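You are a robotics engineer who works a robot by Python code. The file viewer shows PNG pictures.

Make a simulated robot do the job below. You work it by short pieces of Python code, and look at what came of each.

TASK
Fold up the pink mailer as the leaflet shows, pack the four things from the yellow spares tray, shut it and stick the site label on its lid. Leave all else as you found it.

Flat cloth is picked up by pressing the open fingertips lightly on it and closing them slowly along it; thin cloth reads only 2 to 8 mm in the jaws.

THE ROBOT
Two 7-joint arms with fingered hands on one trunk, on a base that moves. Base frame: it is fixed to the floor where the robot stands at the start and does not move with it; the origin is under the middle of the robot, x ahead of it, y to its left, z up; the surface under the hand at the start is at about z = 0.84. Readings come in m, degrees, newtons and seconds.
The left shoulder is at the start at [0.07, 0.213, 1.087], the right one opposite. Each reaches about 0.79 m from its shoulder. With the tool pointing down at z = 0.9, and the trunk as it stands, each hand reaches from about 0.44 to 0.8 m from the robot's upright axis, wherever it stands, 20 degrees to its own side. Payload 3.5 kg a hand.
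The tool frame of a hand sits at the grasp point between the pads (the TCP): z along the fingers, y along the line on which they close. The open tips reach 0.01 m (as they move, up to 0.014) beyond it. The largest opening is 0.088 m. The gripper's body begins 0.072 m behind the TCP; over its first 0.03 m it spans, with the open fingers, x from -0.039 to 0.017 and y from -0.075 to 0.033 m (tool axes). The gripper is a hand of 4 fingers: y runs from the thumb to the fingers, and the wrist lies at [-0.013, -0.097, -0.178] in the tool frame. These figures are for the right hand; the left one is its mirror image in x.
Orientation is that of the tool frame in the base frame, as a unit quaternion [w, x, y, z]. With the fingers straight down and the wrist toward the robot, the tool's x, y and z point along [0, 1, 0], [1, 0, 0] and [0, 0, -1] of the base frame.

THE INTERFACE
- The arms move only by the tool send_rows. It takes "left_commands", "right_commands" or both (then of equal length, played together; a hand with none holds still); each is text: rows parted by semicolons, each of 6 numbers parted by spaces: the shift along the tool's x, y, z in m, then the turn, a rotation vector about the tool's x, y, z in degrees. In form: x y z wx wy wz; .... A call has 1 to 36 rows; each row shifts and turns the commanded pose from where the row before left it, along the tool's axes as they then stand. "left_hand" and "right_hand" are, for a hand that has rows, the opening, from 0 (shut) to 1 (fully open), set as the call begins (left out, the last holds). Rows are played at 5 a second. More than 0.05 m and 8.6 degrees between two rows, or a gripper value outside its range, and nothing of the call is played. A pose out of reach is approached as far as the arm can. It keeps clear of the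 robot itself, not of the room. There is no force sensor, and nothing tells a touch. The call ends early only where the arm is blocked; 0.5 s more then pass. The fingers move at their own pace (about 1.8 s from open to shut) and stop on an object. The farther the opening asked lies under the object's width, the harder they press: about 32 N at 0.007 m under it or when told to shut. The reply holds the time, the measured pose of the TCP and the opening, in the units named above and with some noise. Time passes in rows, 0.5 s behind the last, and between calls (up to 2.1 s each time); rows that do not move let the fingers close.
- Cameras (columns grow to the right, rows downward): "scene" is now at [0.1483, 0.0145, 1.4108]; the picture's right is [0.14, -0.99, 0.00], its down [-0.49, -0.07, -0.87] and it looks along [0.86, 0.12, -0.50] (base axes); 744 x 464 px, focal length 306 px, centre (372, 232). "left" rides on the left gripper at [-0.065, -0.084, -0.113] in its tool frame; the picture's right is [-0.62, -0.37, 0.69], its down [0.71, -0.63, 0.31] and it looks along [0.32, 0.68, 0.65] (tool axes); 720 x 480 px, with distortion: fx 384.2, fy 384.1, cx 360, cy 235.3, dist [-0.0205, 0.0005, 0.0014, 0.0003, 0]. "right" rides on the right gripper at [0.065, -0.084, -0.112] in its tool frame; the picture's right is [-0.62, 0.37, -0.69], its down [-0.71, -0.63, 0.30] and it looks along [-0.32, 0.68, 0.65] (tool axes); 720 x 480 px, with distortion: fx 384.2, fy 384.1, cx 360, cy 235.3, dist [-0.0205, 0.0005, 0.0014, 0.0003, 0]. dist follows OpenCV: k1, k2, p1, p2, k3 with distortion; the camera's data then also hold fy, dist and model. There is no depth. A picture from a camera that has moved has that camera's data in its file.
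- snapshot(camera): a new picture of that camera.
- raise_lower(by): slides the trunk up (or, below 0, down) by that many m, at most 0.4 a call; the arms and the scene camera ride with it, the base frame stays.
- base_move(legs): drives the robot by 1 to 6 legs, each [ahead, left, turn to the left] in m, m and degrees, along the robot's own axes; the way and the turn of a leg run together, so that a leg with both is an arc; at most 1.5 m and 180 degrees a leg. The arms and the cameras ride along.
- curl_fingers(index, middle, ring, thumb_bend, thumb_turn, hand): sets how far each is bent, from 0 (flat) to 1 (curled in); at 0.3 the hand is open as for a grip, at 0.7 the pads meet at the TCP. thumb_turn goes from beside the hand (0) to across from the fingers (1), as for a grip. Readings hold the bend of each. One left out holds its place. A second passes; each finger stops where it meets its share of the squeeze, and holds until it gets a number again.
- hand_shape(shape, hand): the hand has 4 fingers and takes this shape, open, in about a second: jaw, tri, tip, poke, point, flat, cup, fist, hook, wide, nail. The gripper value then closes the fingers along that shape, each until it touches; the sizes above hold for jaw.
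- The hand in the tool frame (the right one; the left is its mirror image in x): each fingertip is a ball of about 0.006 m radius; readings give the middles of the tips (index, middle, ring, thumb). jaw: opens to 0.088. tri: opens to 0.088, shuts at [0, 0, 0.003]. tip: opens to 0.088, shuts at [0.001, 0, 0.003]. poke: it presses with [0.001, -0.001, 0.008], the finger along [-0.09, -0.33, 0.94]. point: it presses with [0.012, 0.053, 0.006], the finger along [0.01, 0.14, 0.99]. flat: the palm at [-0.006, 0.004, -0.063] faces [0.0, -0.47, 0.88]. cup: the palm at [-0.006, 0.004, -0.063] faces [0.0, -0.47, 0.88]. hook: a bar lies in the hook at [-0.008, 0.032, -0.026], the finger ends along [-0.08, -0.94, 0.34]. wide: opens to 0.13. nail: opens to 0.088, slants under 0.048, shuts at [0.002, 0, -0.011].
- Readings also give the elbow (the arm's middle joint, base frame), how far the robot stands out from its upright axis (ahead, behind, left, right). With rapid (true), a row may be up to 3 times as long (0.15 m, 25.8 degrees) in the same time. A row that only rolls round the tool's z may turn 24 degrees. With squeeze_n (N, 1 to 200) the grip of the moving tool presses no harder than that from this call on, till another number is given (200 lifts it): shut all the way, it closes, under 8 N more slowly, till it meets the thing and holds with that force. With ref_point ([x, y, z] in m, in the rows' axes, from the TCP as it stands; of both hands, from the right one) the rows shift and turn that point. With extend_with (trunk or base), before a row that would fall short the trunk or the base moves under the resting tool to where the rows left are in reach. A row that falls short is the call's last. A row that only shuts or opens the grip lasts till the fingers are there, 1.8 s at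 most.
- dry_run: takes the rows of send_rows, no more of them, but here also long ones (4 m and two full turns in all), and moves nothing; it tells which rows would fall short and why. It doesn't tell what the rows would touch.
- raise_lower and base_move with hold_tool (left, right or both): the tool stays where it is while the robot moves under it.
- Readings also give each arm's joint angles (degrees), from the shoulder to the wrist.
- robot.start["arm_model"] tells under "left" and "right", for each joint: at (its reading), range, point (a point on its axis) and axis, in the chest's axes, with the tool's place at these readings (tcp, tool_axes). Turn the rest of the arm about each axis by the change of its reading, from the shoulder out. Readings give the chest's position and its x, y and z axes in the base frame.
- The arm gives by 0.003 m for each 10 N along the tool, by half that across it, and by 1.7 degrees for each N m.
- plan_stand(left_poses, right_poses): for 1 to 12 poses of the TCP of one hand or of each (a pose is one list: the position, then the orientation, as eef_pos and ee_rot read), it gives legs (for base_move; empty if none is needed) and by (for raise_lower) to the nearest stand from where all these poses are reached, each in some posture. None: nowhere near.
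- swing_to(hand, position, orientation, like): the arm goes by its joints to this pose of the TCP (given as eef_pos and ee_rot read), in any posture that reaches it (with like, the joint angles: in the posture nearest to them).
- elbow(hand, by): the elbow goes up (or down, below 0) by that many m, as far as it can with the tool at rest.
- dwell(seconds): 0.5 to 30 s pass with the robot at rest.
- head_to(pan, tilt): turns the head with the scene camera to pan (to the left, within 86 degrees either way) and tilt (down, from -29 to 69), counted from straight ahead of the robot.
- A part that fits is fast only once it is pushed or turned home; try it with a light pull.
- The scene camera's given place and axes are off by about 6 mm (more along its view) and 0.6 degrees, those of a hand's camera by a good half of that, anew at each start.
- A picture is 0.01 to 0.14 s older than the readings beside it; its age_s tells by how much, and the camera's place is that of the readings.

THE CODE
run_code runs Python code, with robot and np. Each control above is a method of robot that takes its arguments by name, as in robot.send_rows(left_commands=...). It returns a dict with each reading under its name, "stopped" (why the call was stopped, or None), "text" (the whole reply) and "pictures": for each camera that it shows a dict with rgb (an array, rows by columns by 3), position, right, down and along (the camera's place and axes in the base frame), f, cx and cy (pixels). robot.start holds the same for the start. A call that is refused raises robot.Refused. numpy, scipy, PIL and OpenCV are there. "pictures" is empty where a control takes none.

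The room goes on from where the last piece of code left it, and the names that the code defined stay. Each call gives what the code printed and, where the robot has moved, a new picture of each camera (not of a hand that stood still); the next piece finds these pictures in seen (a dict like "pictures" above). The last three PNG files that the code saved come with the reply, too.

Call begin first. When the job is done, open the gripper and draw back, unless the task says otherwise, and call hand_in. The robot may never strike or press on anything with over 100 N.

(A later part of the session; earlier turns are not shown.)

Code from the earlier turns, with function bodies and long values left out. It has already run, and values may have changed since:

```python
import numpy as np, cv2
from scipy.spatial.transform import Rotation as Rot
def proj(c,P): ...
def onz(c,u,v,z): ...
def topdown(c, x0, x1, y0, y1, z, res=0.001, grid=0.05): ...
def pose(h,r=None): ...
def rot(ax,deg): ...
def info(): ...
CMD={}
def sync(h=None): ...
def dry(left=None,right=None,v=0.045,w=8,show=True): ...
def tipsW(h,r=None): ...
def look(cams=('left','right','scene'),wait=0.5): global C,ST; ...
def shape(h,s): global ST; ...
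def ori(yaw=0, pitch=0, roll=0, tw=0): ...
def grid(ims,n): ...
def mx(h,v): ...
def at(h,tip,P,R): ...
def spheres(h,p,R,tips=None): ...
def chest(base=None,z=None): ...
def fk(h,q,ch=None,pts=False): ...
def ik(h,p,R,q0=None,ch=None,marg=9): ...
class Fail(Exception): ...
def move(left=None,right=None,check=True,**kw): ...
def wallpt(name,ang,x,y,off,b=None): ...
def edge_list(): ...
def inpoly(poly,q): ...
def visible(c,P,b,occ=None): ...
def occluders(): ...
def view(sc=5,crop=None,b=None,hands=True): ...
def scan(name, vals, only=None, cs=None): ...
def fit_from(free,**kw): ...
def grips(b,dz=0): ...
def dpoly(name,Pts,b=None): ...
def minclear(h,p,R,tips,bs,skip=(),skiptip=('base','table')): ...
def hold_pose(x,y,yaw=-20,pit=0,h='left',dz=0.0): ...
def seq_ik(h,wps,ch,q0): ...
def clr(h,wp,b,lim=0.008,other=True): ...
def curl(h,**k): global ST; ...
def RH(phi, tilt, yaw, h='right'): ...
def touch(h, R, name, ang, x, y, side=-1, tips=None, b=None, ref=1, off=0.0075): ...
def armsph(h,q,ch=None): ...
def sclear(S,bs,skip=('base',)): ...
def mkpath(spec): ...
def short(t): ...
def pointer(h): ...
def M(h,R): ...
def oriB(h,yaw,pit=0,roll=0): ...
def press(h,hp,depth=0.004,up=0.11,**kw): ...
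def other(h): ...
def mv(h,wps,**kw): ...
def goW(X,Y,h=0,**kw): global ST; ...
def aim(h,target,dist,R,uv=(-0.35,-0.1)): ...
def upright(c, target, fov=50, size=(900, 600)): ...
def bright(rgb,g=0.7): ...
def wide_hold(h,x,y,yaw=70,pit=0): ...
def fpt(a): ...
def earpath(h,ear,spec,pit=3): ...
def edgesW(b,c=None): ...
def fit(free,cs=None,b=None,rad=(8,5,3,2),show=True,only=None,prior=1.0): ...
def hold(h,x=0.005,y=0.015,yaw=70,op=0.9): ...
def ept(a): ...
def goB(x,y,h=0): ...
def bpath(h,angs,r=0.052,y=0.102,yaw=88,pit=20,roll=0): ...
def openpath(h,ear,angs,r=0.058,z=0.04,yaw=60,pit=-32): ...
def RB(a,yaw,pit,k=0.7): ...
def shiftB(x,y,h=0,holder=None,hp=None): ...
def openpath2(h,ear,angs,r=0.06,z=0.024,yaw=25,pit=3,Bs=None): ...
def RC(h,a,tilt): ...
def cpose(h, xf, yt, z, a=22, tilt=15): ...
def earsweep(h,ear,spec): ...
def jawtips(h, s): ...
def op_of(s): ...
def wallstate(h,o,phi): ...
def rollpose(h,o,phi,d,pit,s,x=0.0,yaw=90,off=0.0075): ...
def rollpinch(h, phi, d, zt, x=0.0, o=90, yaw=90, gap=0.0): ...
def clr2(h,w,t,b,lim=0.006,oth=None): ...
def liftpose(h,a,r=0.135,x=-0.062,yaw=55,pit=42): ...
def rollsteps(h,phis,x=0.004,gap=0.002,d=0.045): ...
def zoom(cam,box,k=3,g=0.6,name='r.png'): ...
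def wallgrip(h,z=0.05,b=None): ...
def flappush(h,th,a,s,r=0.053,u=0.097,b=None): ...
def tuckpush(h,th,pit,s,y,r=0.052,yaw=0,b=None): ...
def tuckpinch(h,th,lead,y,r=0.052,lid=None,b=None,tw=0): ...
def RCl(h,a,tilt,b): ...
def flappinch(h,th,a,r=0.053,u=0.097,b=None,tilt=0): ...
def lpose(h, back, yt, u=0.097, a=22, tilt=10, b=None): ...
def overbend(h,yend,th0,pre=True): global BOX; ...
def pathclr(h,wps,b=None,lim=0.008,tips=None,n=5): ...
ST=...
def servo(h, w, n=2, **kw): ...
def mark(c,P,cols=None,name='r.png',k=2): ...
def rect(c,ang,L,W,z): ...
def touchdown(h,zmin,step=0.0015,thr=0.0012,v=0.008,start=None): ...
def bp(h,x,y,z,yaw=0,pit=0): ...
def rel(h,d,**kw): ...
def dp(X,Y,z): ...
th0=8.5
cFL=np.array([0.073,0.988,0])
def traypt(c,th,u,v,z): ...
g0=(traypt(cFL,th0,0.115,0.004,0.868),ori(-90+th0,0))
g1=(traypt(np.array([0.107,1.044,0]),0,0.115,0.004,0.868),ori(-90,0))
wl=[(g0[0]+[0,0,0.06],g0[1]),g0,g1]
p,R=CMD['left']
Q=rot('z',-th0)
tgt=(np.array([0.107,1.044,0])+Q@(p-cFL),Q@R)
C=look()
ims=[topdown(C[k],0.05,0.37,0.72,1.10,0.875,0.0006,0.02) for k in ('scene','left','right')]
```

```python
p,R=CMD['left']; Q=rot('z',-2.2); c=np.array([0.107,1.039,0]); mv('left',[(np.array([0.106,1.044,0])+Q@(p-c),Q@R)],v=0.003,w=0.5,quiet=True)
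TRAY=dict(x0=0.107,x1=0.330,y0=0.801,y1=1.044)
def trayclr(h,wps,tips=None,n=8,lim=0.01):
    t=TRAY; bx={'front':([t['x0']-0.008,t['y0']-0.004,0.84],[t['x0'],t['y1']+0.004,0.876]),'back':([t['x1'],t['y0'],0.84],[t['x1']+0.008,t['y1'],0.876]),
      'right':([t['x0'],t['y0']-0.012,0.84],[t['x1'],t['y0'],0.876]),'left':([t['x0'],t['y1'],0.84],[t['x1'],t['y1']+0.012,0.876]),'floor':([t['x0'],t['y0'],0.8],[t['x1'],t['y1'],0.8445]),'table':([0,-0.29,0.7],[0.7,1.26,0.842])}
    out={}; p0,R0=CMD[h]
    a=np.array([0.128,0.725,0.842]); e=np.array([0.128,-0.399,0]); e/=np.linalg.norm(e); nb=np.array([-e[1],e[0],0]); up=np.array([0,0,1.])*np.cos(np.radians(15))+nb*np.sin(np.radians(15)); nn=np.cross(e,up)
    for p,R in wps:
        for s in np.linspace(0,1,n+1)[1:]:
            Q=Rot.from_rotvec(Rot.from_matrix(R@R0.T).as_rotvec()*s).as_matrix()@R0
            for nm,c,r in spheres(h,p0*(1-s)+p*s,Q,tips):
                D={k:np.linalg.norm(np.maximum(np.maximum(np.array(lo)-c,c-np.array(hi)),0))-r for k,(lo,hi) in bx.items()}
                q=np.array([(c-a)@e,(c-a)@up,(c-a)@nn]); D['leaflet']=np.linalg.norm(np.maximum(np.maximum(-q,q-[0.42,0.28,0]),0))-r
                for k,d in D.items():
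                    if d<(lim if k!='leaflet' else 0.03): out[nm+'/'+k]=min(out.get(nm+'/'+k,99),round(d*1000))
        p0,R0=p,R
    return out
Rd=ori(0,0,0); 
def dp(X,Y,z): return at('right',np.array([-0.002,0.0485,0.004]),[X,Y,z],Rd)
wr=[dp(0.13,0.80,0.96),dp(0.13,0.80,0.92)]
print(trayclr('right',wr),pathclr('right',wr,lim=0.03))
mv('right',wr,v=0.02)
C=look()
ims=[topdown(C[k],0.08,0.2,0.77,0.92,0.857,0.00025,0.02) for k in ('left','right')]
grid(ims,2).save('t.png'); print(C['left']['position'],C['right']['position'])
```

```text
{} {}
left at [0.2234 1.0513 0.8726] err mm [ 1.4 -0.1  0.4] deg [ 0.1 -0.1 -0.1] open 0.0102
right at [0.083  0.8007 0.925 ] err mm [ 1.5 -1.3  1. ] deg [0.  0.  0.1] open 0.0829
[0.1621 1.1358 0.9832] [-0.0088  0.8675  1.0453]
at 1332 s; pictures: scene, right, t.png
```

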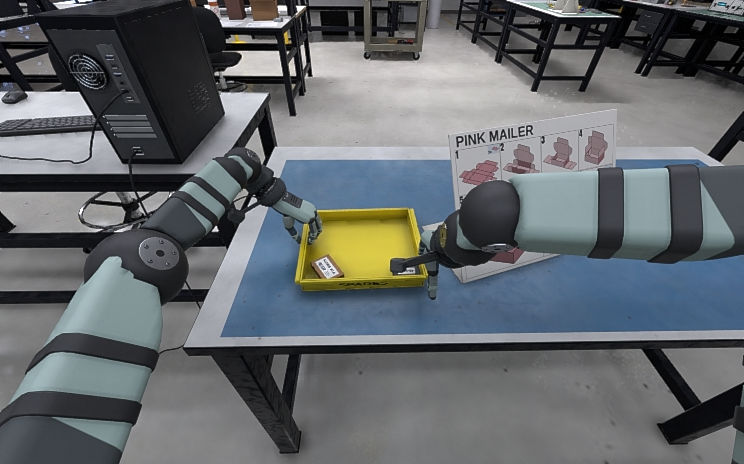

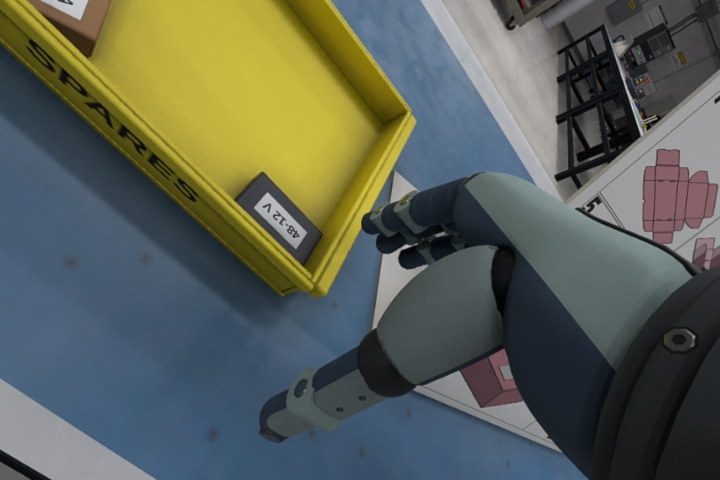

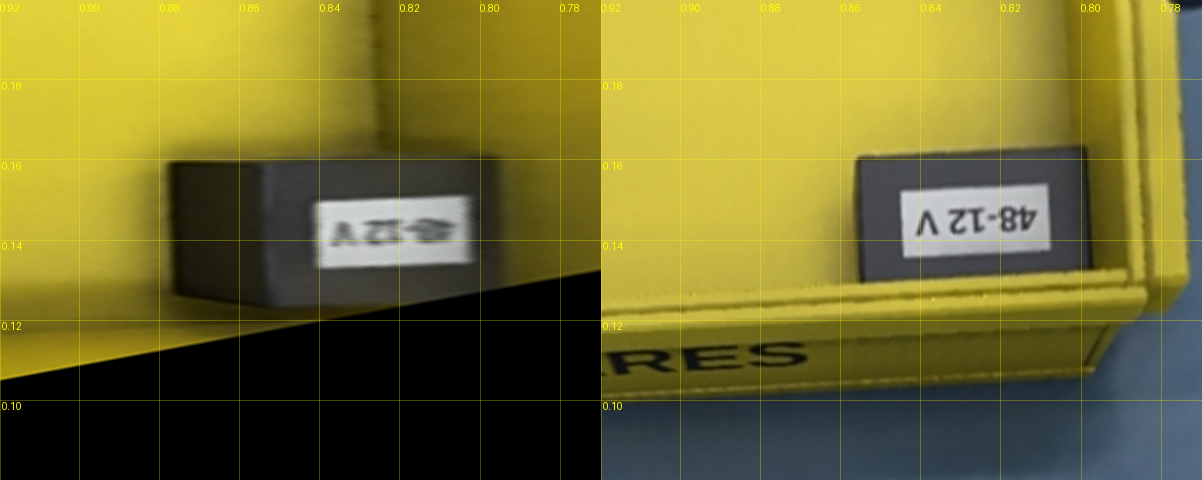

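```python
TRAY.update(x0=0.116,y0=0.798)
Rd=ori(2,6,3)
wr=[dp(0.135,0.836,0.90),dp(0.135,0.836,0.869)]
print(trayclr('right',wr+[dp(0.135,0.836,0.861),dp(0.175,0.846,0.861)]))
mv('right',wr[:1],v=0.015,quiet=True)
servo('right',wr[1],v=0.008)
print(tipsW('right'))
for i in range(6):
    rel('right',[0,0,-0.0015],v=0.002,quiet=True,check=False); print((pose('right')[0]-CMD['right'][0]).round(4),tipsW('right')[:3,2], ST['right_fingertips'][:2])
C=look(); z1=zoom('left',(280,0,480,120),4,name=None); z1.save('t.png')
```

```text
{'thumb/table': 5, 'f0/front': 9}
right err [ 0.6 -0.4  0.4]
[[0.135  0.8428 0.8714]
 [0.137  0.8287 0.8691]
 [0.1374 0.8151 0.8719]
 [0.0373 0.8347 0.8619]]
[ 0.0017 -0.0033  0.0015] [0.8685 0.8662 0.869 ] [[0.0052, 0.0484, 0.0023], [-0.0091, 0.0497, 0.004]]
[ 0.0021 -0.0015  0.0015] [0.867  0.8647 0.8675] [[0.0052, 0.0484, 0.0023], [-0.0091, 0.0497, 0.004]]
[ 0.0011 -0.003   0.0024] [0.8664 0.8641 0.8669] [[0.0052, 0.0484, 0.0023], [-0.0091, 0.0497, 0.004]]
right at [0.0869 0.8354 0.863 ] err mm [ 1.1 -2.9  3.5] deg [-0.2 -0.1 -0. ] open 0.0829
[ 0.0011 -0.0029  0.0035] [0.8661 0.8638 0.8667] [[0.0052, 0.0484, 0.0023], [-0.0091, 0.0497, 0.004]]
[ 0.0007 -0.0018  0.0022] [0.8634 0.8633 0.864 ] [[0.0052, 0.0484, 0.0023], [-0.0091, 0.0503, 0.0019]]
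right at [0.0865 0.8368 0.8604] err mm [ 0.7 -1.5  3.9] deg [-0.1 -0.4  0.1] open 0.0827
[ 0.0007 -0.0015  0.0039] [0.8638 0.8625 0.8643] [[0.0052, 0.0484, 0.0023], [-0.0092, 0.0501, 0.003]]
at 1339 s; pictures: scene, right, t.png
```

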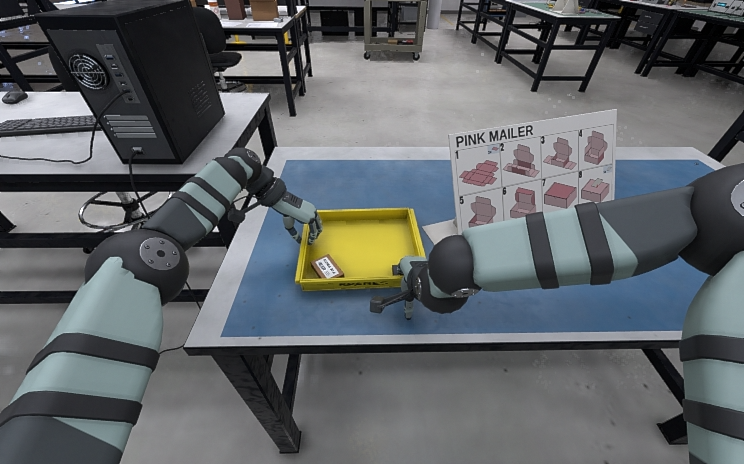

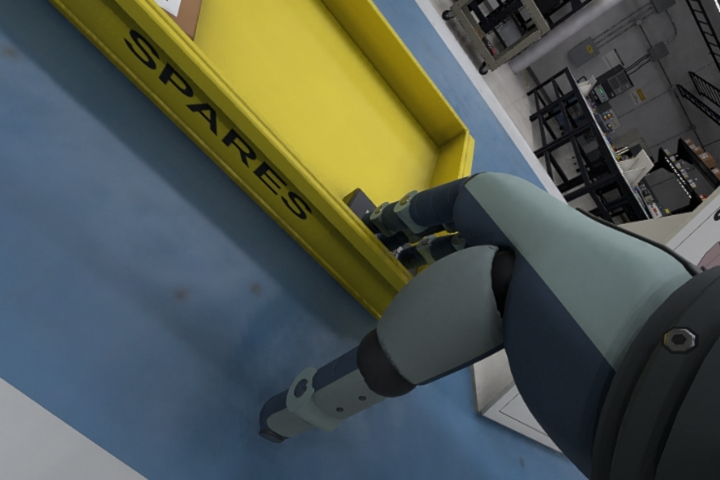

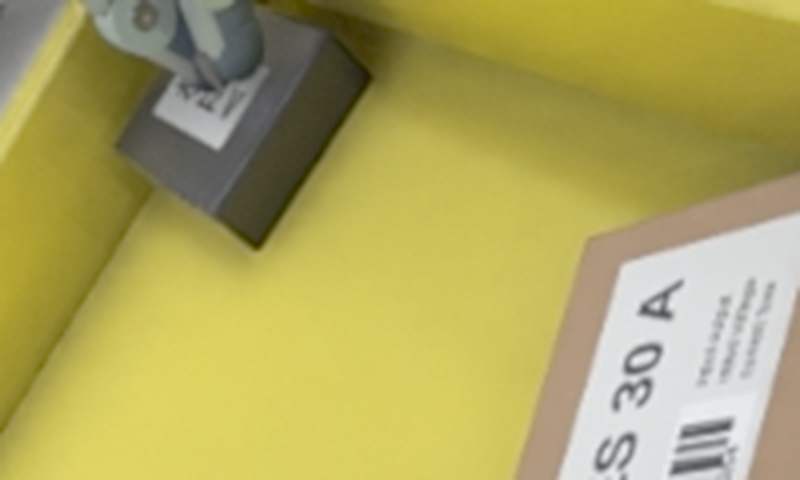

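```python
rel('right',[0.011,0.005,0],v=0.002,quiet=True,check=False); print((pose('right')[0]-CMD['right'][0]).round(4),tipsW('right')[:3].ravel(), ST['right_fingertips'][:2])
C=look(); z2=zoom('left',(280,0,480,120),4,name=None); grid([z1,z2],2).save('t.png')
```

```text
[-0.     -0.0009  0.0039] [0.1449 0.849  0.8639 0.1482 0.8352 0.8618 0.1471 0.8213 0.8646] [[0.0052, 0.0484, 0.0023], [-0.0088, 0.0511, 0.0041]]
at 1341 s; pictures: scene, right, t.png
```

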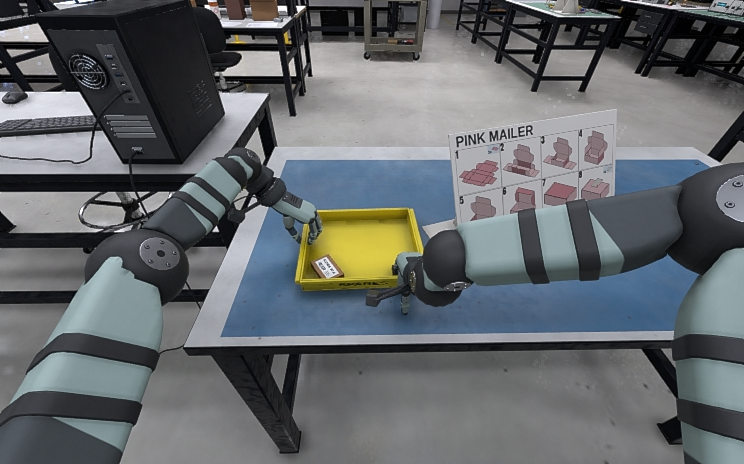

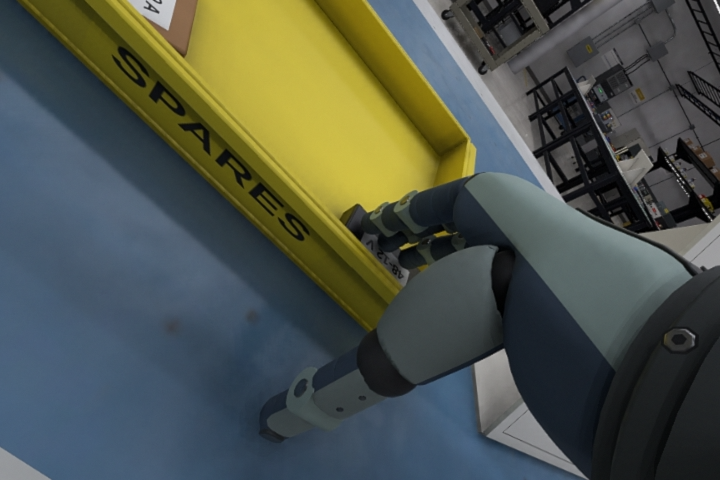

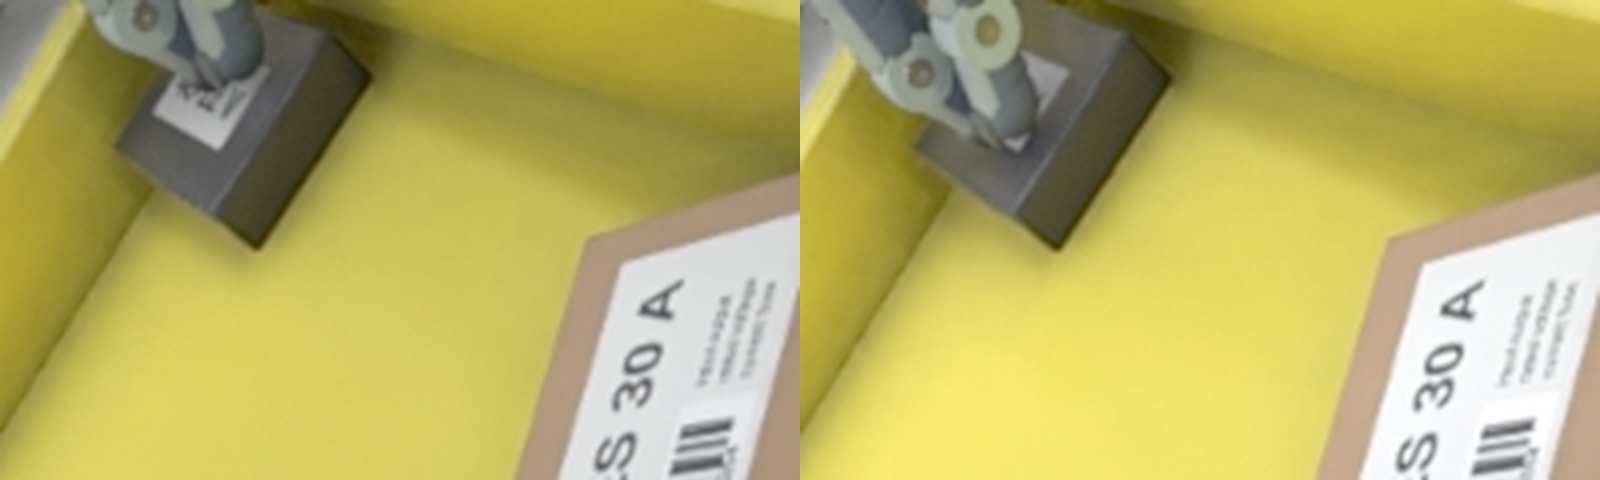

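```python
rel('right',[0,0,0.045],v=0.012,quiet=True); sync('right')
curl('right',index=0.2,middle=0.2,ring=0.3)
T=np.array(ST['right_fingertips']); ring=T[2]
Rd=ori(2,-19,4)
def dp(X,Y,z): return at('right',ring,[X,Y,z],Rd)
wr=[dp(0.135,0.872,0.905),dp(0.128,0.872,0.87),dp(0.126,0.872,0.856)]
print(trayclr('right',wr), dry(right=wr,show=False)['text'][:100])
print([ (wr[-1][0]+wr[-1][1]@t).round(4) for t in T])
```

```text
[[0.0059, 0.0591, -0.0019], [-0.0093, 0.0648, 0.001], [-0.0225, 0.0499, 0.0005], [0.0002, -0.05, 0.0011]] [0.21, 0.2, 0.3, 0.34, 0.97]
{'f2/front': 4, 'f1/floor': 1, 'f1/table': 4, 'f2/floor': 5, 'f0/floor': 7, 'f2/table': 8, 'f0/table': 9} every row is in reach
right fingertips at the last pose, as now bent (base frame): [[1.595, 0.296, 0
[array([0.1345, 0.9007, 0.8573]), array([0.1394, 0.886 , 0.8516]), array([0.126, 0.872, 0.856]), array([0.0307, 0.8891, 0.8895])]
at 1344 s; pictures: scene, right
```

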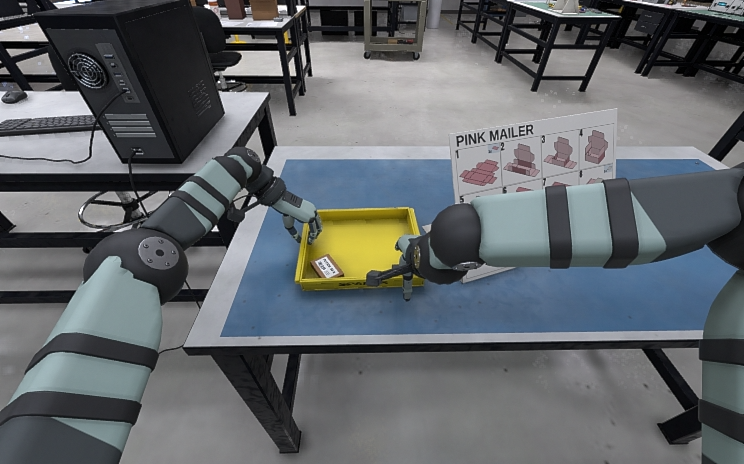

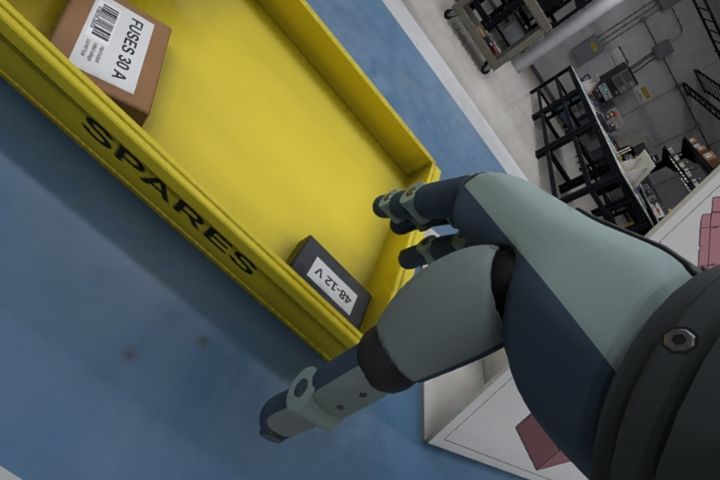

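```python
curl('right',index=0.0,middle=0.0)
T=np.array(ST['right_fingertips']); ring=T[2]
Rd=ori(2,-19,8)
wr=[dp(0.135,0.872,0.905),dp(0.128,0.872,0.87),dp(0.126,0.872,0.855)]
print(trayclr('right',wr), dry(right=wr,show=False)['text'][:100])
print([ (wr[-1][0]+wr[-1][1]@t).round(4) for t in T])
mv('right',wr[:2],v=0.012,quiet=True)
servo('right',wr[2],v=0.005)
print(tipsW('right'))
C=look(); z1=zoom('left',(300,0,500,120),6,name='t.png')
```

```text
[[0.0095, 0.0804, -0.0186], [-0.0086, 0.0889, -0.016], [-0.0225, 0.0499, 0.0005], [0.0002, -0.0504, 0.0]] [0.0, 0.0, 0.3, 0.26, 1.0]
{'f2/front': 4, 'f2/floor': 4, 'f2/table': 7, 'f1/floor': 9} every row is in reach
right fingertips at the last pose, as now bent (base frame): [[1.595, 0.271, 0
[array([0.16  , 0.9038, 0.8675]), array([0.1678, 0.8868, 0.8598]), array([0.126, 0.872, 0.855]), array([0.0308, 0.8866, 0.891 ])]
right err [-0.6  0.7  1.3]
[[0.1603 0.9048 0.8714]
 [0.1672 0.8876 0.8615]
 [0.1255 0.8728 0.8565]
 [0.0298 0.8872 0.8912]]
at 1350 s; pictures: scene, right, t.png
```

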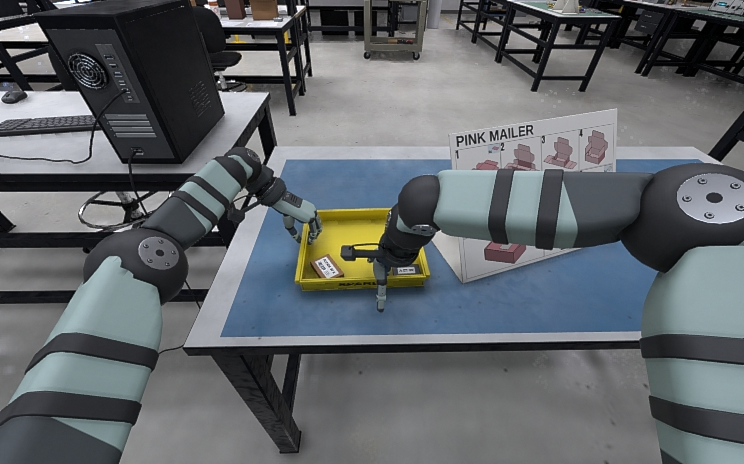

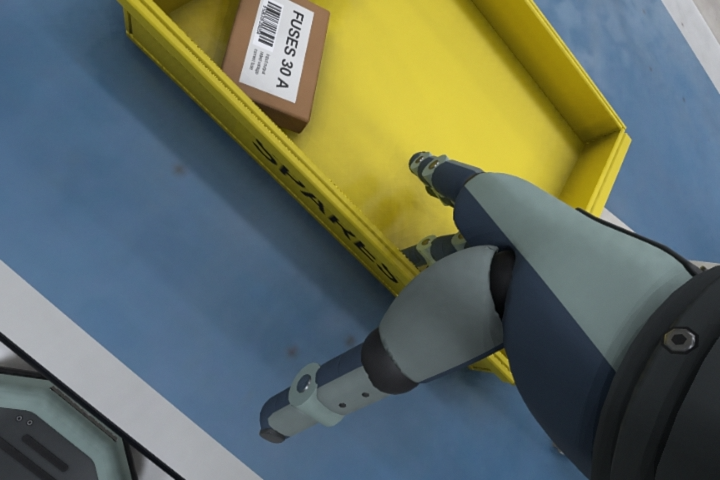

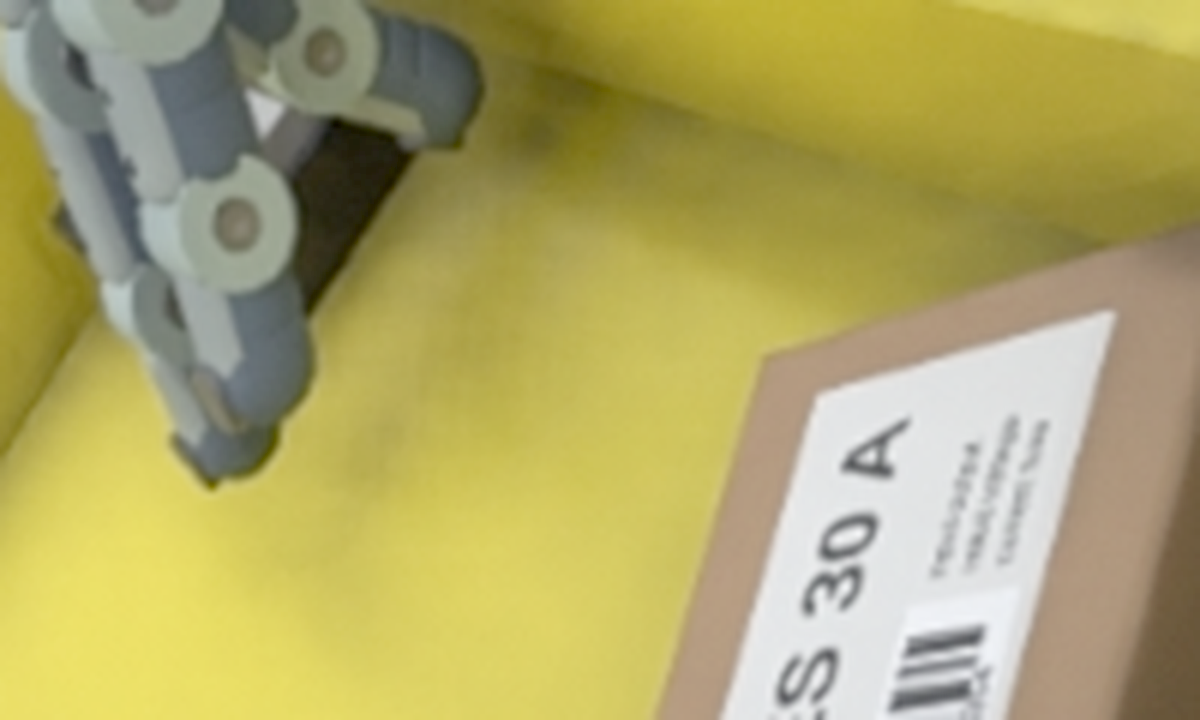

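```python
c=C['left']
def onY(c,u,v,Y):
    a=onz(c,u,v,0.85); d=np.array(a)-c['position']; return c['position']+d*(Y-c['position'][1])/d[1]
print('ball',onY(c,373.3-0.5,14.7-0.5,0.8728),'dip',onY(c,354-0.5,8.3-0.5,0.8728+0.005))
print('wall base',onz(c,393-0.5,12.5-0.5,0.8445),onz(c,483-0.5,40.5-0.5,0.8445))
print('module corners (earlier pic)',onz(c,280+372/4-0.5,77/4-0.5,0.8445),onz(c,280+258/4-0.5,250/4-0.5,0.8445))
print(proj(c,tipsW('right')))
```

```text
ball [0.1245 0.8728 0.8571] dip [0.1306 0.8778 0.8728]
wall base [0.1141 0.8696 0.8445] [0.1095 0.9653 0.8445]
module corners (earlier pic) [0.1236 0.8503 0.8445] [0.1597 0.8518 0.8445]
[[ 342.5878   61.3592]
 [ 338.1829   71.9814]
 [ 372.612    16.2249]
 [ 453.0778 -188.2261]]
at 1350 s; pictures: none, as the robot has not moved
```

```python
Rd=ori(2,-7,6)
servo('right',dp(0.1245,0.868,0.854),v=0.003,w=3)
def ringto(X,Y,z,v=0.002):
    t=tipsW('right')[2]; rel('right',np.array([X,Y,z])-t,v=v,quiet=True,check=False); print('ring',tipsW('right')[2],ST['right_fingertips'][2])
ringto(0.1218,0.864,0.8535)
C=look(('left',)); z1=zoom('left',(300,0,440,90),6,name=None)
ringto(0.1215,0.858,0.8535)
C=look(); z2=zoom('left',(300,0,440,90),6,name=None); grid([z1,z2],2).save('t.png')
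```

```text
Traceback (most recent call last):
  File "code204", line 2, in <module>
    servo('right',dp(0.1245,0.868,0.854),v=0.003,w=3)
    ~~~~~^^^^^^^^^^^^^^^^^^^^^^^^^^^^^^^^^^^^^^^^^^^^
TypeError: servo() got multiple values for argument 'w'
at 1350 s; pictures: none, as the robot has not moved
```

```python
Rd=ori(2,-7,6)
mv('right',[dp(0.1245,0.868,0.8545)],v=0.006,w=2,quiet=True)
def ringto(X,Y,z,v=0.002):
    t=tipsW('right')[2]; rel('right',np.array([X,Y,z])-t,v=v,quiet=True,check=False); print('ring',tipsW('right')[2],ST['right_fingertips'][2])
print(tipsW('right'))
ringto(0.1218,0.864,0.8535)
C=look(('left',)); z1=zoom('left',(300,0,440,90),6,name=None)
ringto(0.1215,0.858,0.8535)
C=look(); z2=zoom('left',(300,0,440,90),6,name=None); grid([z1,z2],2).save('t.png')
```

```text
[[0.1555 0.9006 0.8733]
 [0.1637 0.883  0.8654]
 [0.1235 0.8689 0.8525]
 [0.0224 0.887  0.8666]]
ring [0.1228 0.864  0.8545] [-0.0225, 0.0499, 0.0005]
ring [0.1226 0.8603 0.8533] [-0.0226, 0.0512, 0.0009]
at 1355 s; pictures: scene, right, t.png
```

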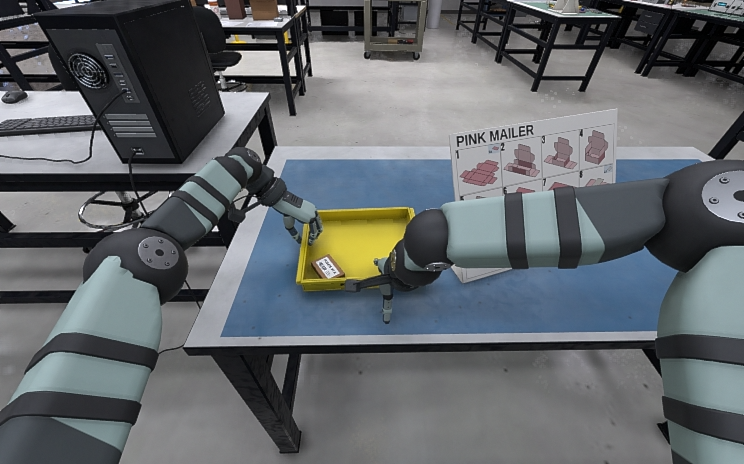

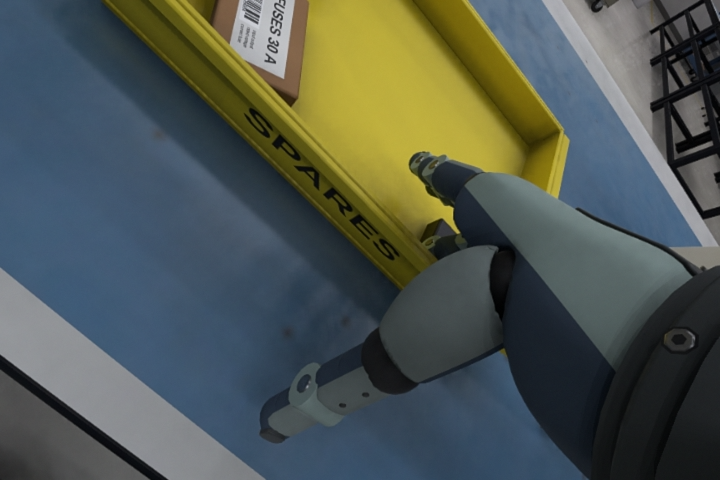

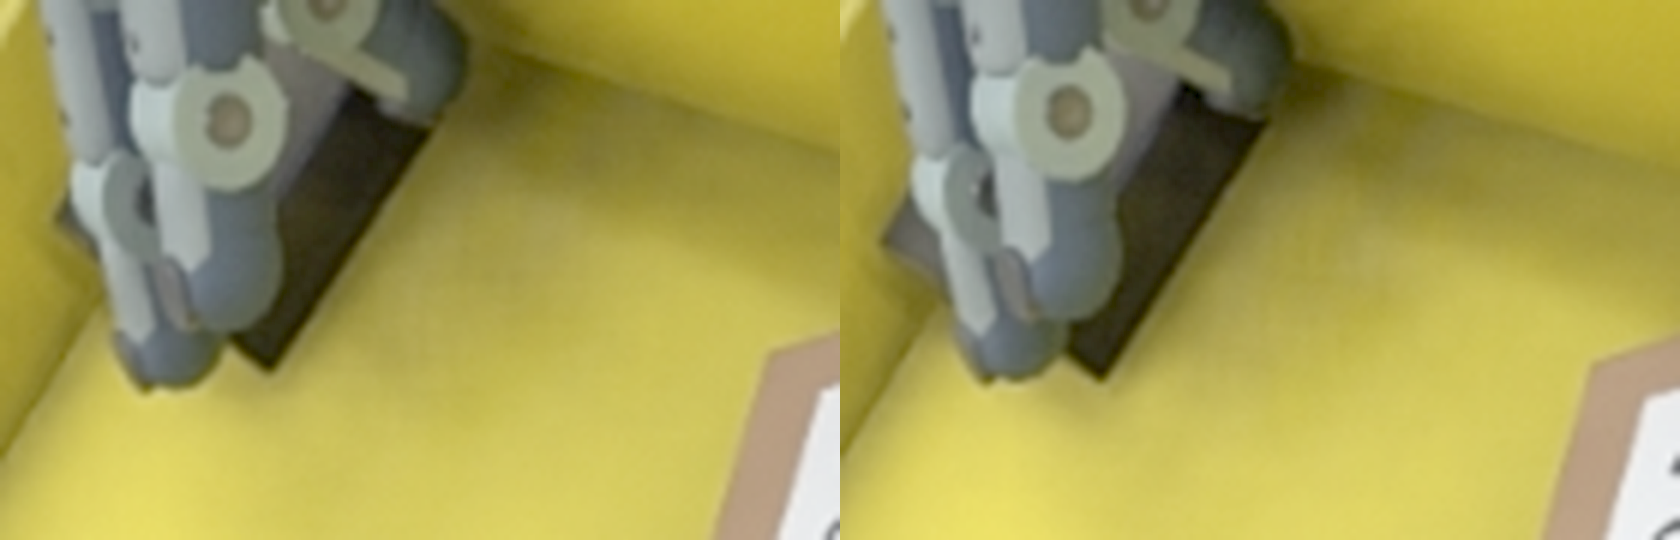

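```python
rel('right',[0.006,0.0,0],v=0.0015,quiet=True,check=False); print('ring',tipsW('right')[2],ST['right_fingertips'][2])
C=look(); z3=zoom('left',(300,0,440,90),6,name=None); grid([z2,z3],2).save('t.png')
```

```text
ring [0.1315 0.8557 0.857 ] [-0.025, 0.0535, -0.0035]
at 1357 s; pictures: scene, right, t.png
```

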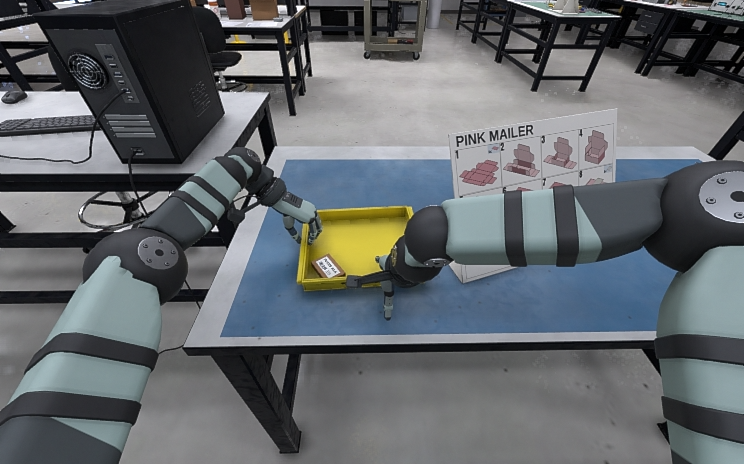

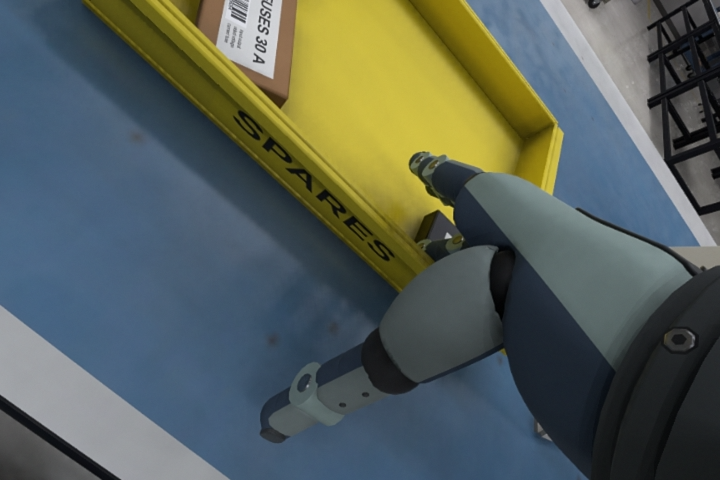

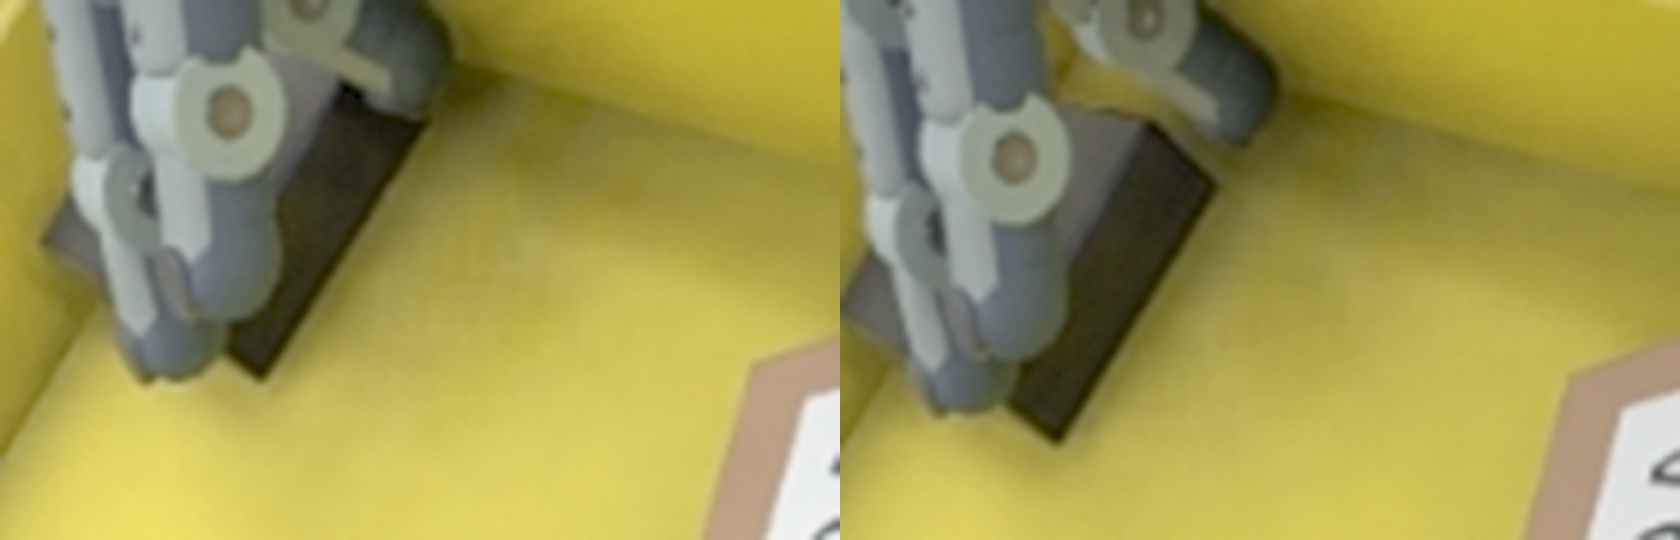

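```python
c=C['left']
print('module bottom corners',onz(c,300+(1217-840)/6-0.5,186/6-0.5,0.8445),onz(c,300+(1060-840)/6-0.5,445/6-0.5,0.8445))
print('wall base',onz(c,300+(1340-840)/6-0.5,107/6-0.5,0.8445),onz(c,300+(1675-840)/6-0.5,190/6-0.5,0.8445))
curl('right',ring=0.3); print(tipsW('right'))
```

```text
module bottom corners [0.1346 0.8473 0.8445] [0.1703 0.8519 0.8445]
wall base [0.1204 0.8621 0.8445] [0.1144 0.9285 0.8445]
[[0.01, 0.0806, -0.021], [-0.0086, 0.0889, -0.016], [-0.0249, 0.0491, 0.0021], [-0.0007, -0.0514, 0.0011]] [0.0, 0.0, 0.3, 0.27, 1.0]
[[0.1598 0.8887 0.8739]
 [0.1681 0.8711 0.866 ]
 [0.1269 0.8547 0.8514]
 [0.0265 0.8738 0.8671]]
at 1359 s; pictures: scene
```

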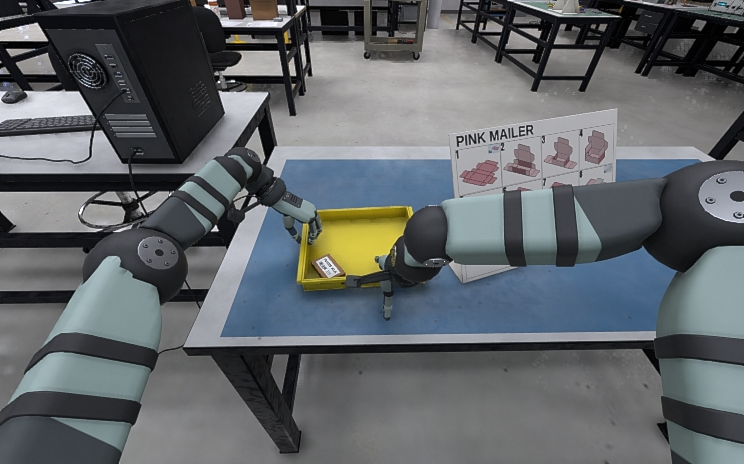

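```python
ringto(0.1292,0.852,0.854)
ringto(0.1312,0.838,0.854)
C=look(('left',)); z1=zoom('left',(280,0,420,110),5,name=None)
ringto(0.1335,0.822,0.854)
C=look(('left',)); z2=zoom('left',(280,0,420,110),5,name=None)
grid([z1,z2],2).save('t.png')
```

```text
ring [0.128  0.8555 0.8554] [-0.0241, 0.0485, 0.0024]
ring [0.1268 0.8382 0.8525] [-0.0239, 0.043, 0.0046]
ring [0.1287 0.8182 0.8518] [-0.0239, 0.0388, 0.0053]
at 1366 s; pictures: scene, right, t.png
```

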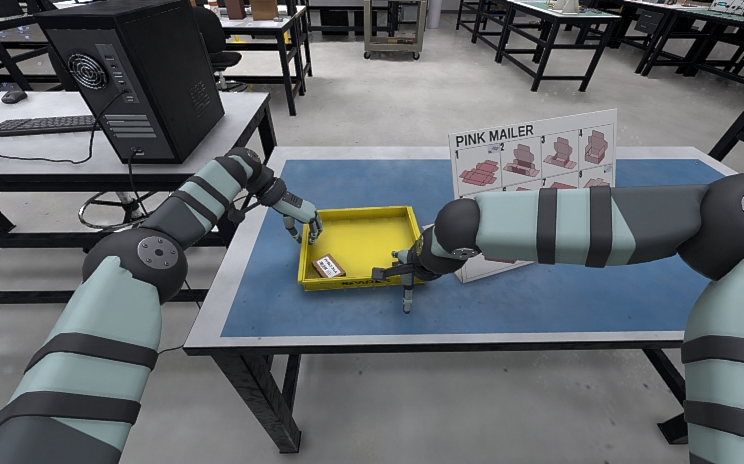

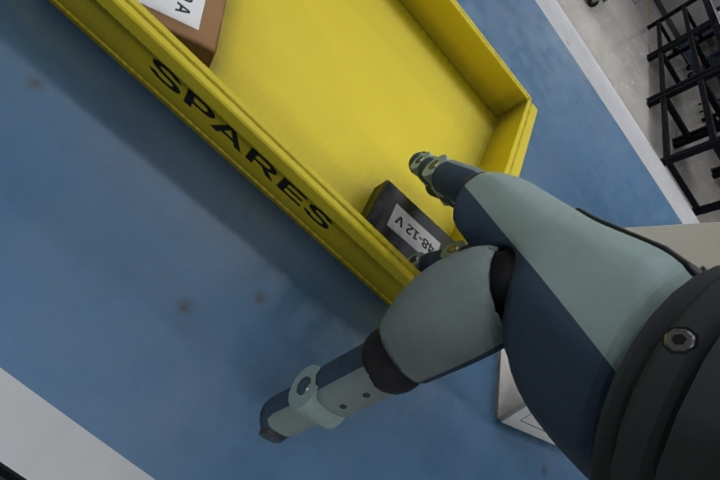

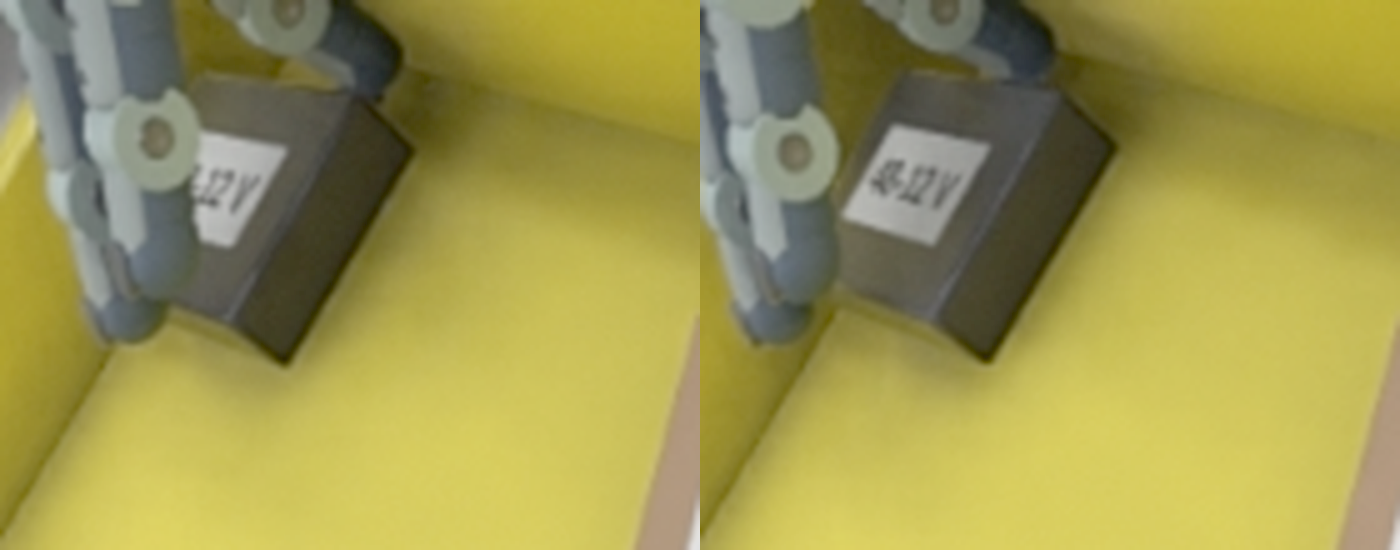

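```python
rel('right',[0.0,0.002,0.001],v=0.003,quiet=True,check=False)
curl('right',ring=0.3); print(tipsW('right')[2])
rel('right',[0.03,0.008,0.0],v=0.003,quiet=True,check=False); print(tipsW('right')[2],ST['right_fingertips'][2])
C=look(); zoom('left',(240,0,440,150),5,name='t.png')
```

```text
[[0.01, 0.0806, -0.021], [-0.0086, 0.0889, -0.016], [-0.0234, 0.0496, -0.0003], [-0.0003, -0.05, 0.0009]] [0.0, 0.0, 0.3, 0.27, 1.0]
[0.1401 0.8217 0.8581]
[0.1697 0.8287 0.8572] [-0.0234, 0.0496, -0.0003]
at 1371 s; pictures: scene, right, t.png
```

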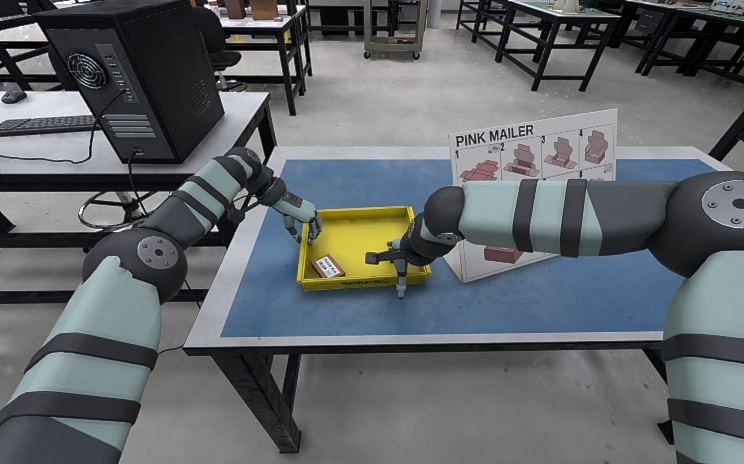

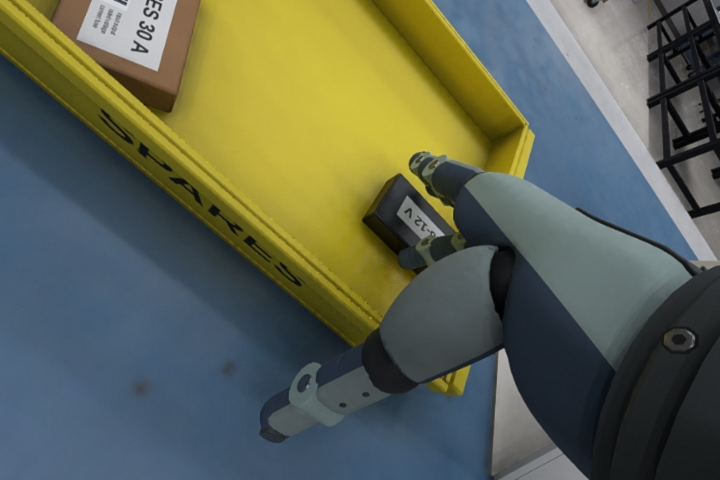

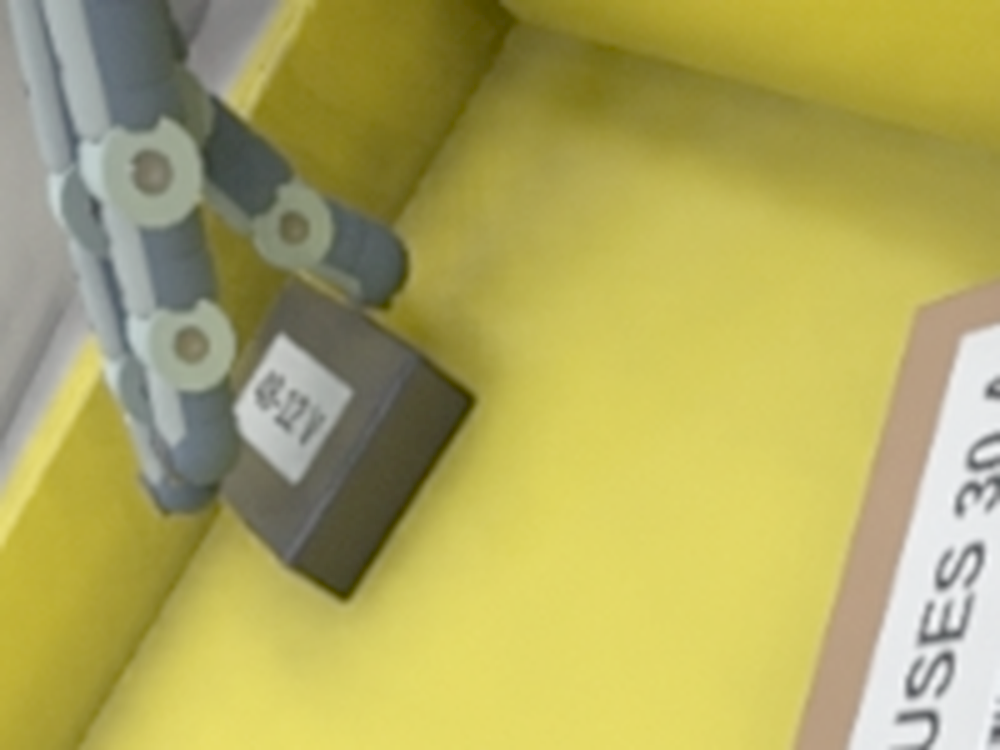

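```python
rel('right',[-0.004,0,0.0],v=0.004,quiet=True,check=False)
rel('right',[0,0,0.075],v=0.015,quiet=True)
shape('right','jaw'); sync('right')
move(left=[CMD['left']],lh=0,hold=3,squeeze_n=28,check=False)
p,R=CMD['left']; Q=rot('z',-5); mv('left',[(p+[0,0.001,0],Q@R)],v=0.003,w=0.7,quiet=True)
C=look()
ims=[topdown(C[k],0.05,0.37,0.72,1.10,0.875,0.0006,0.02) for k in ('scene','left','right')]
grid(ims,3).save('t.png')
```

```text
left at [0.2229 1.0494 0.8722] err mm [ 0.9 -1.9  0. ] deg [ 0.  -0.2 -0.1] open 0.0065
at 1378 s; pictures: scene, right, left, t.png
```

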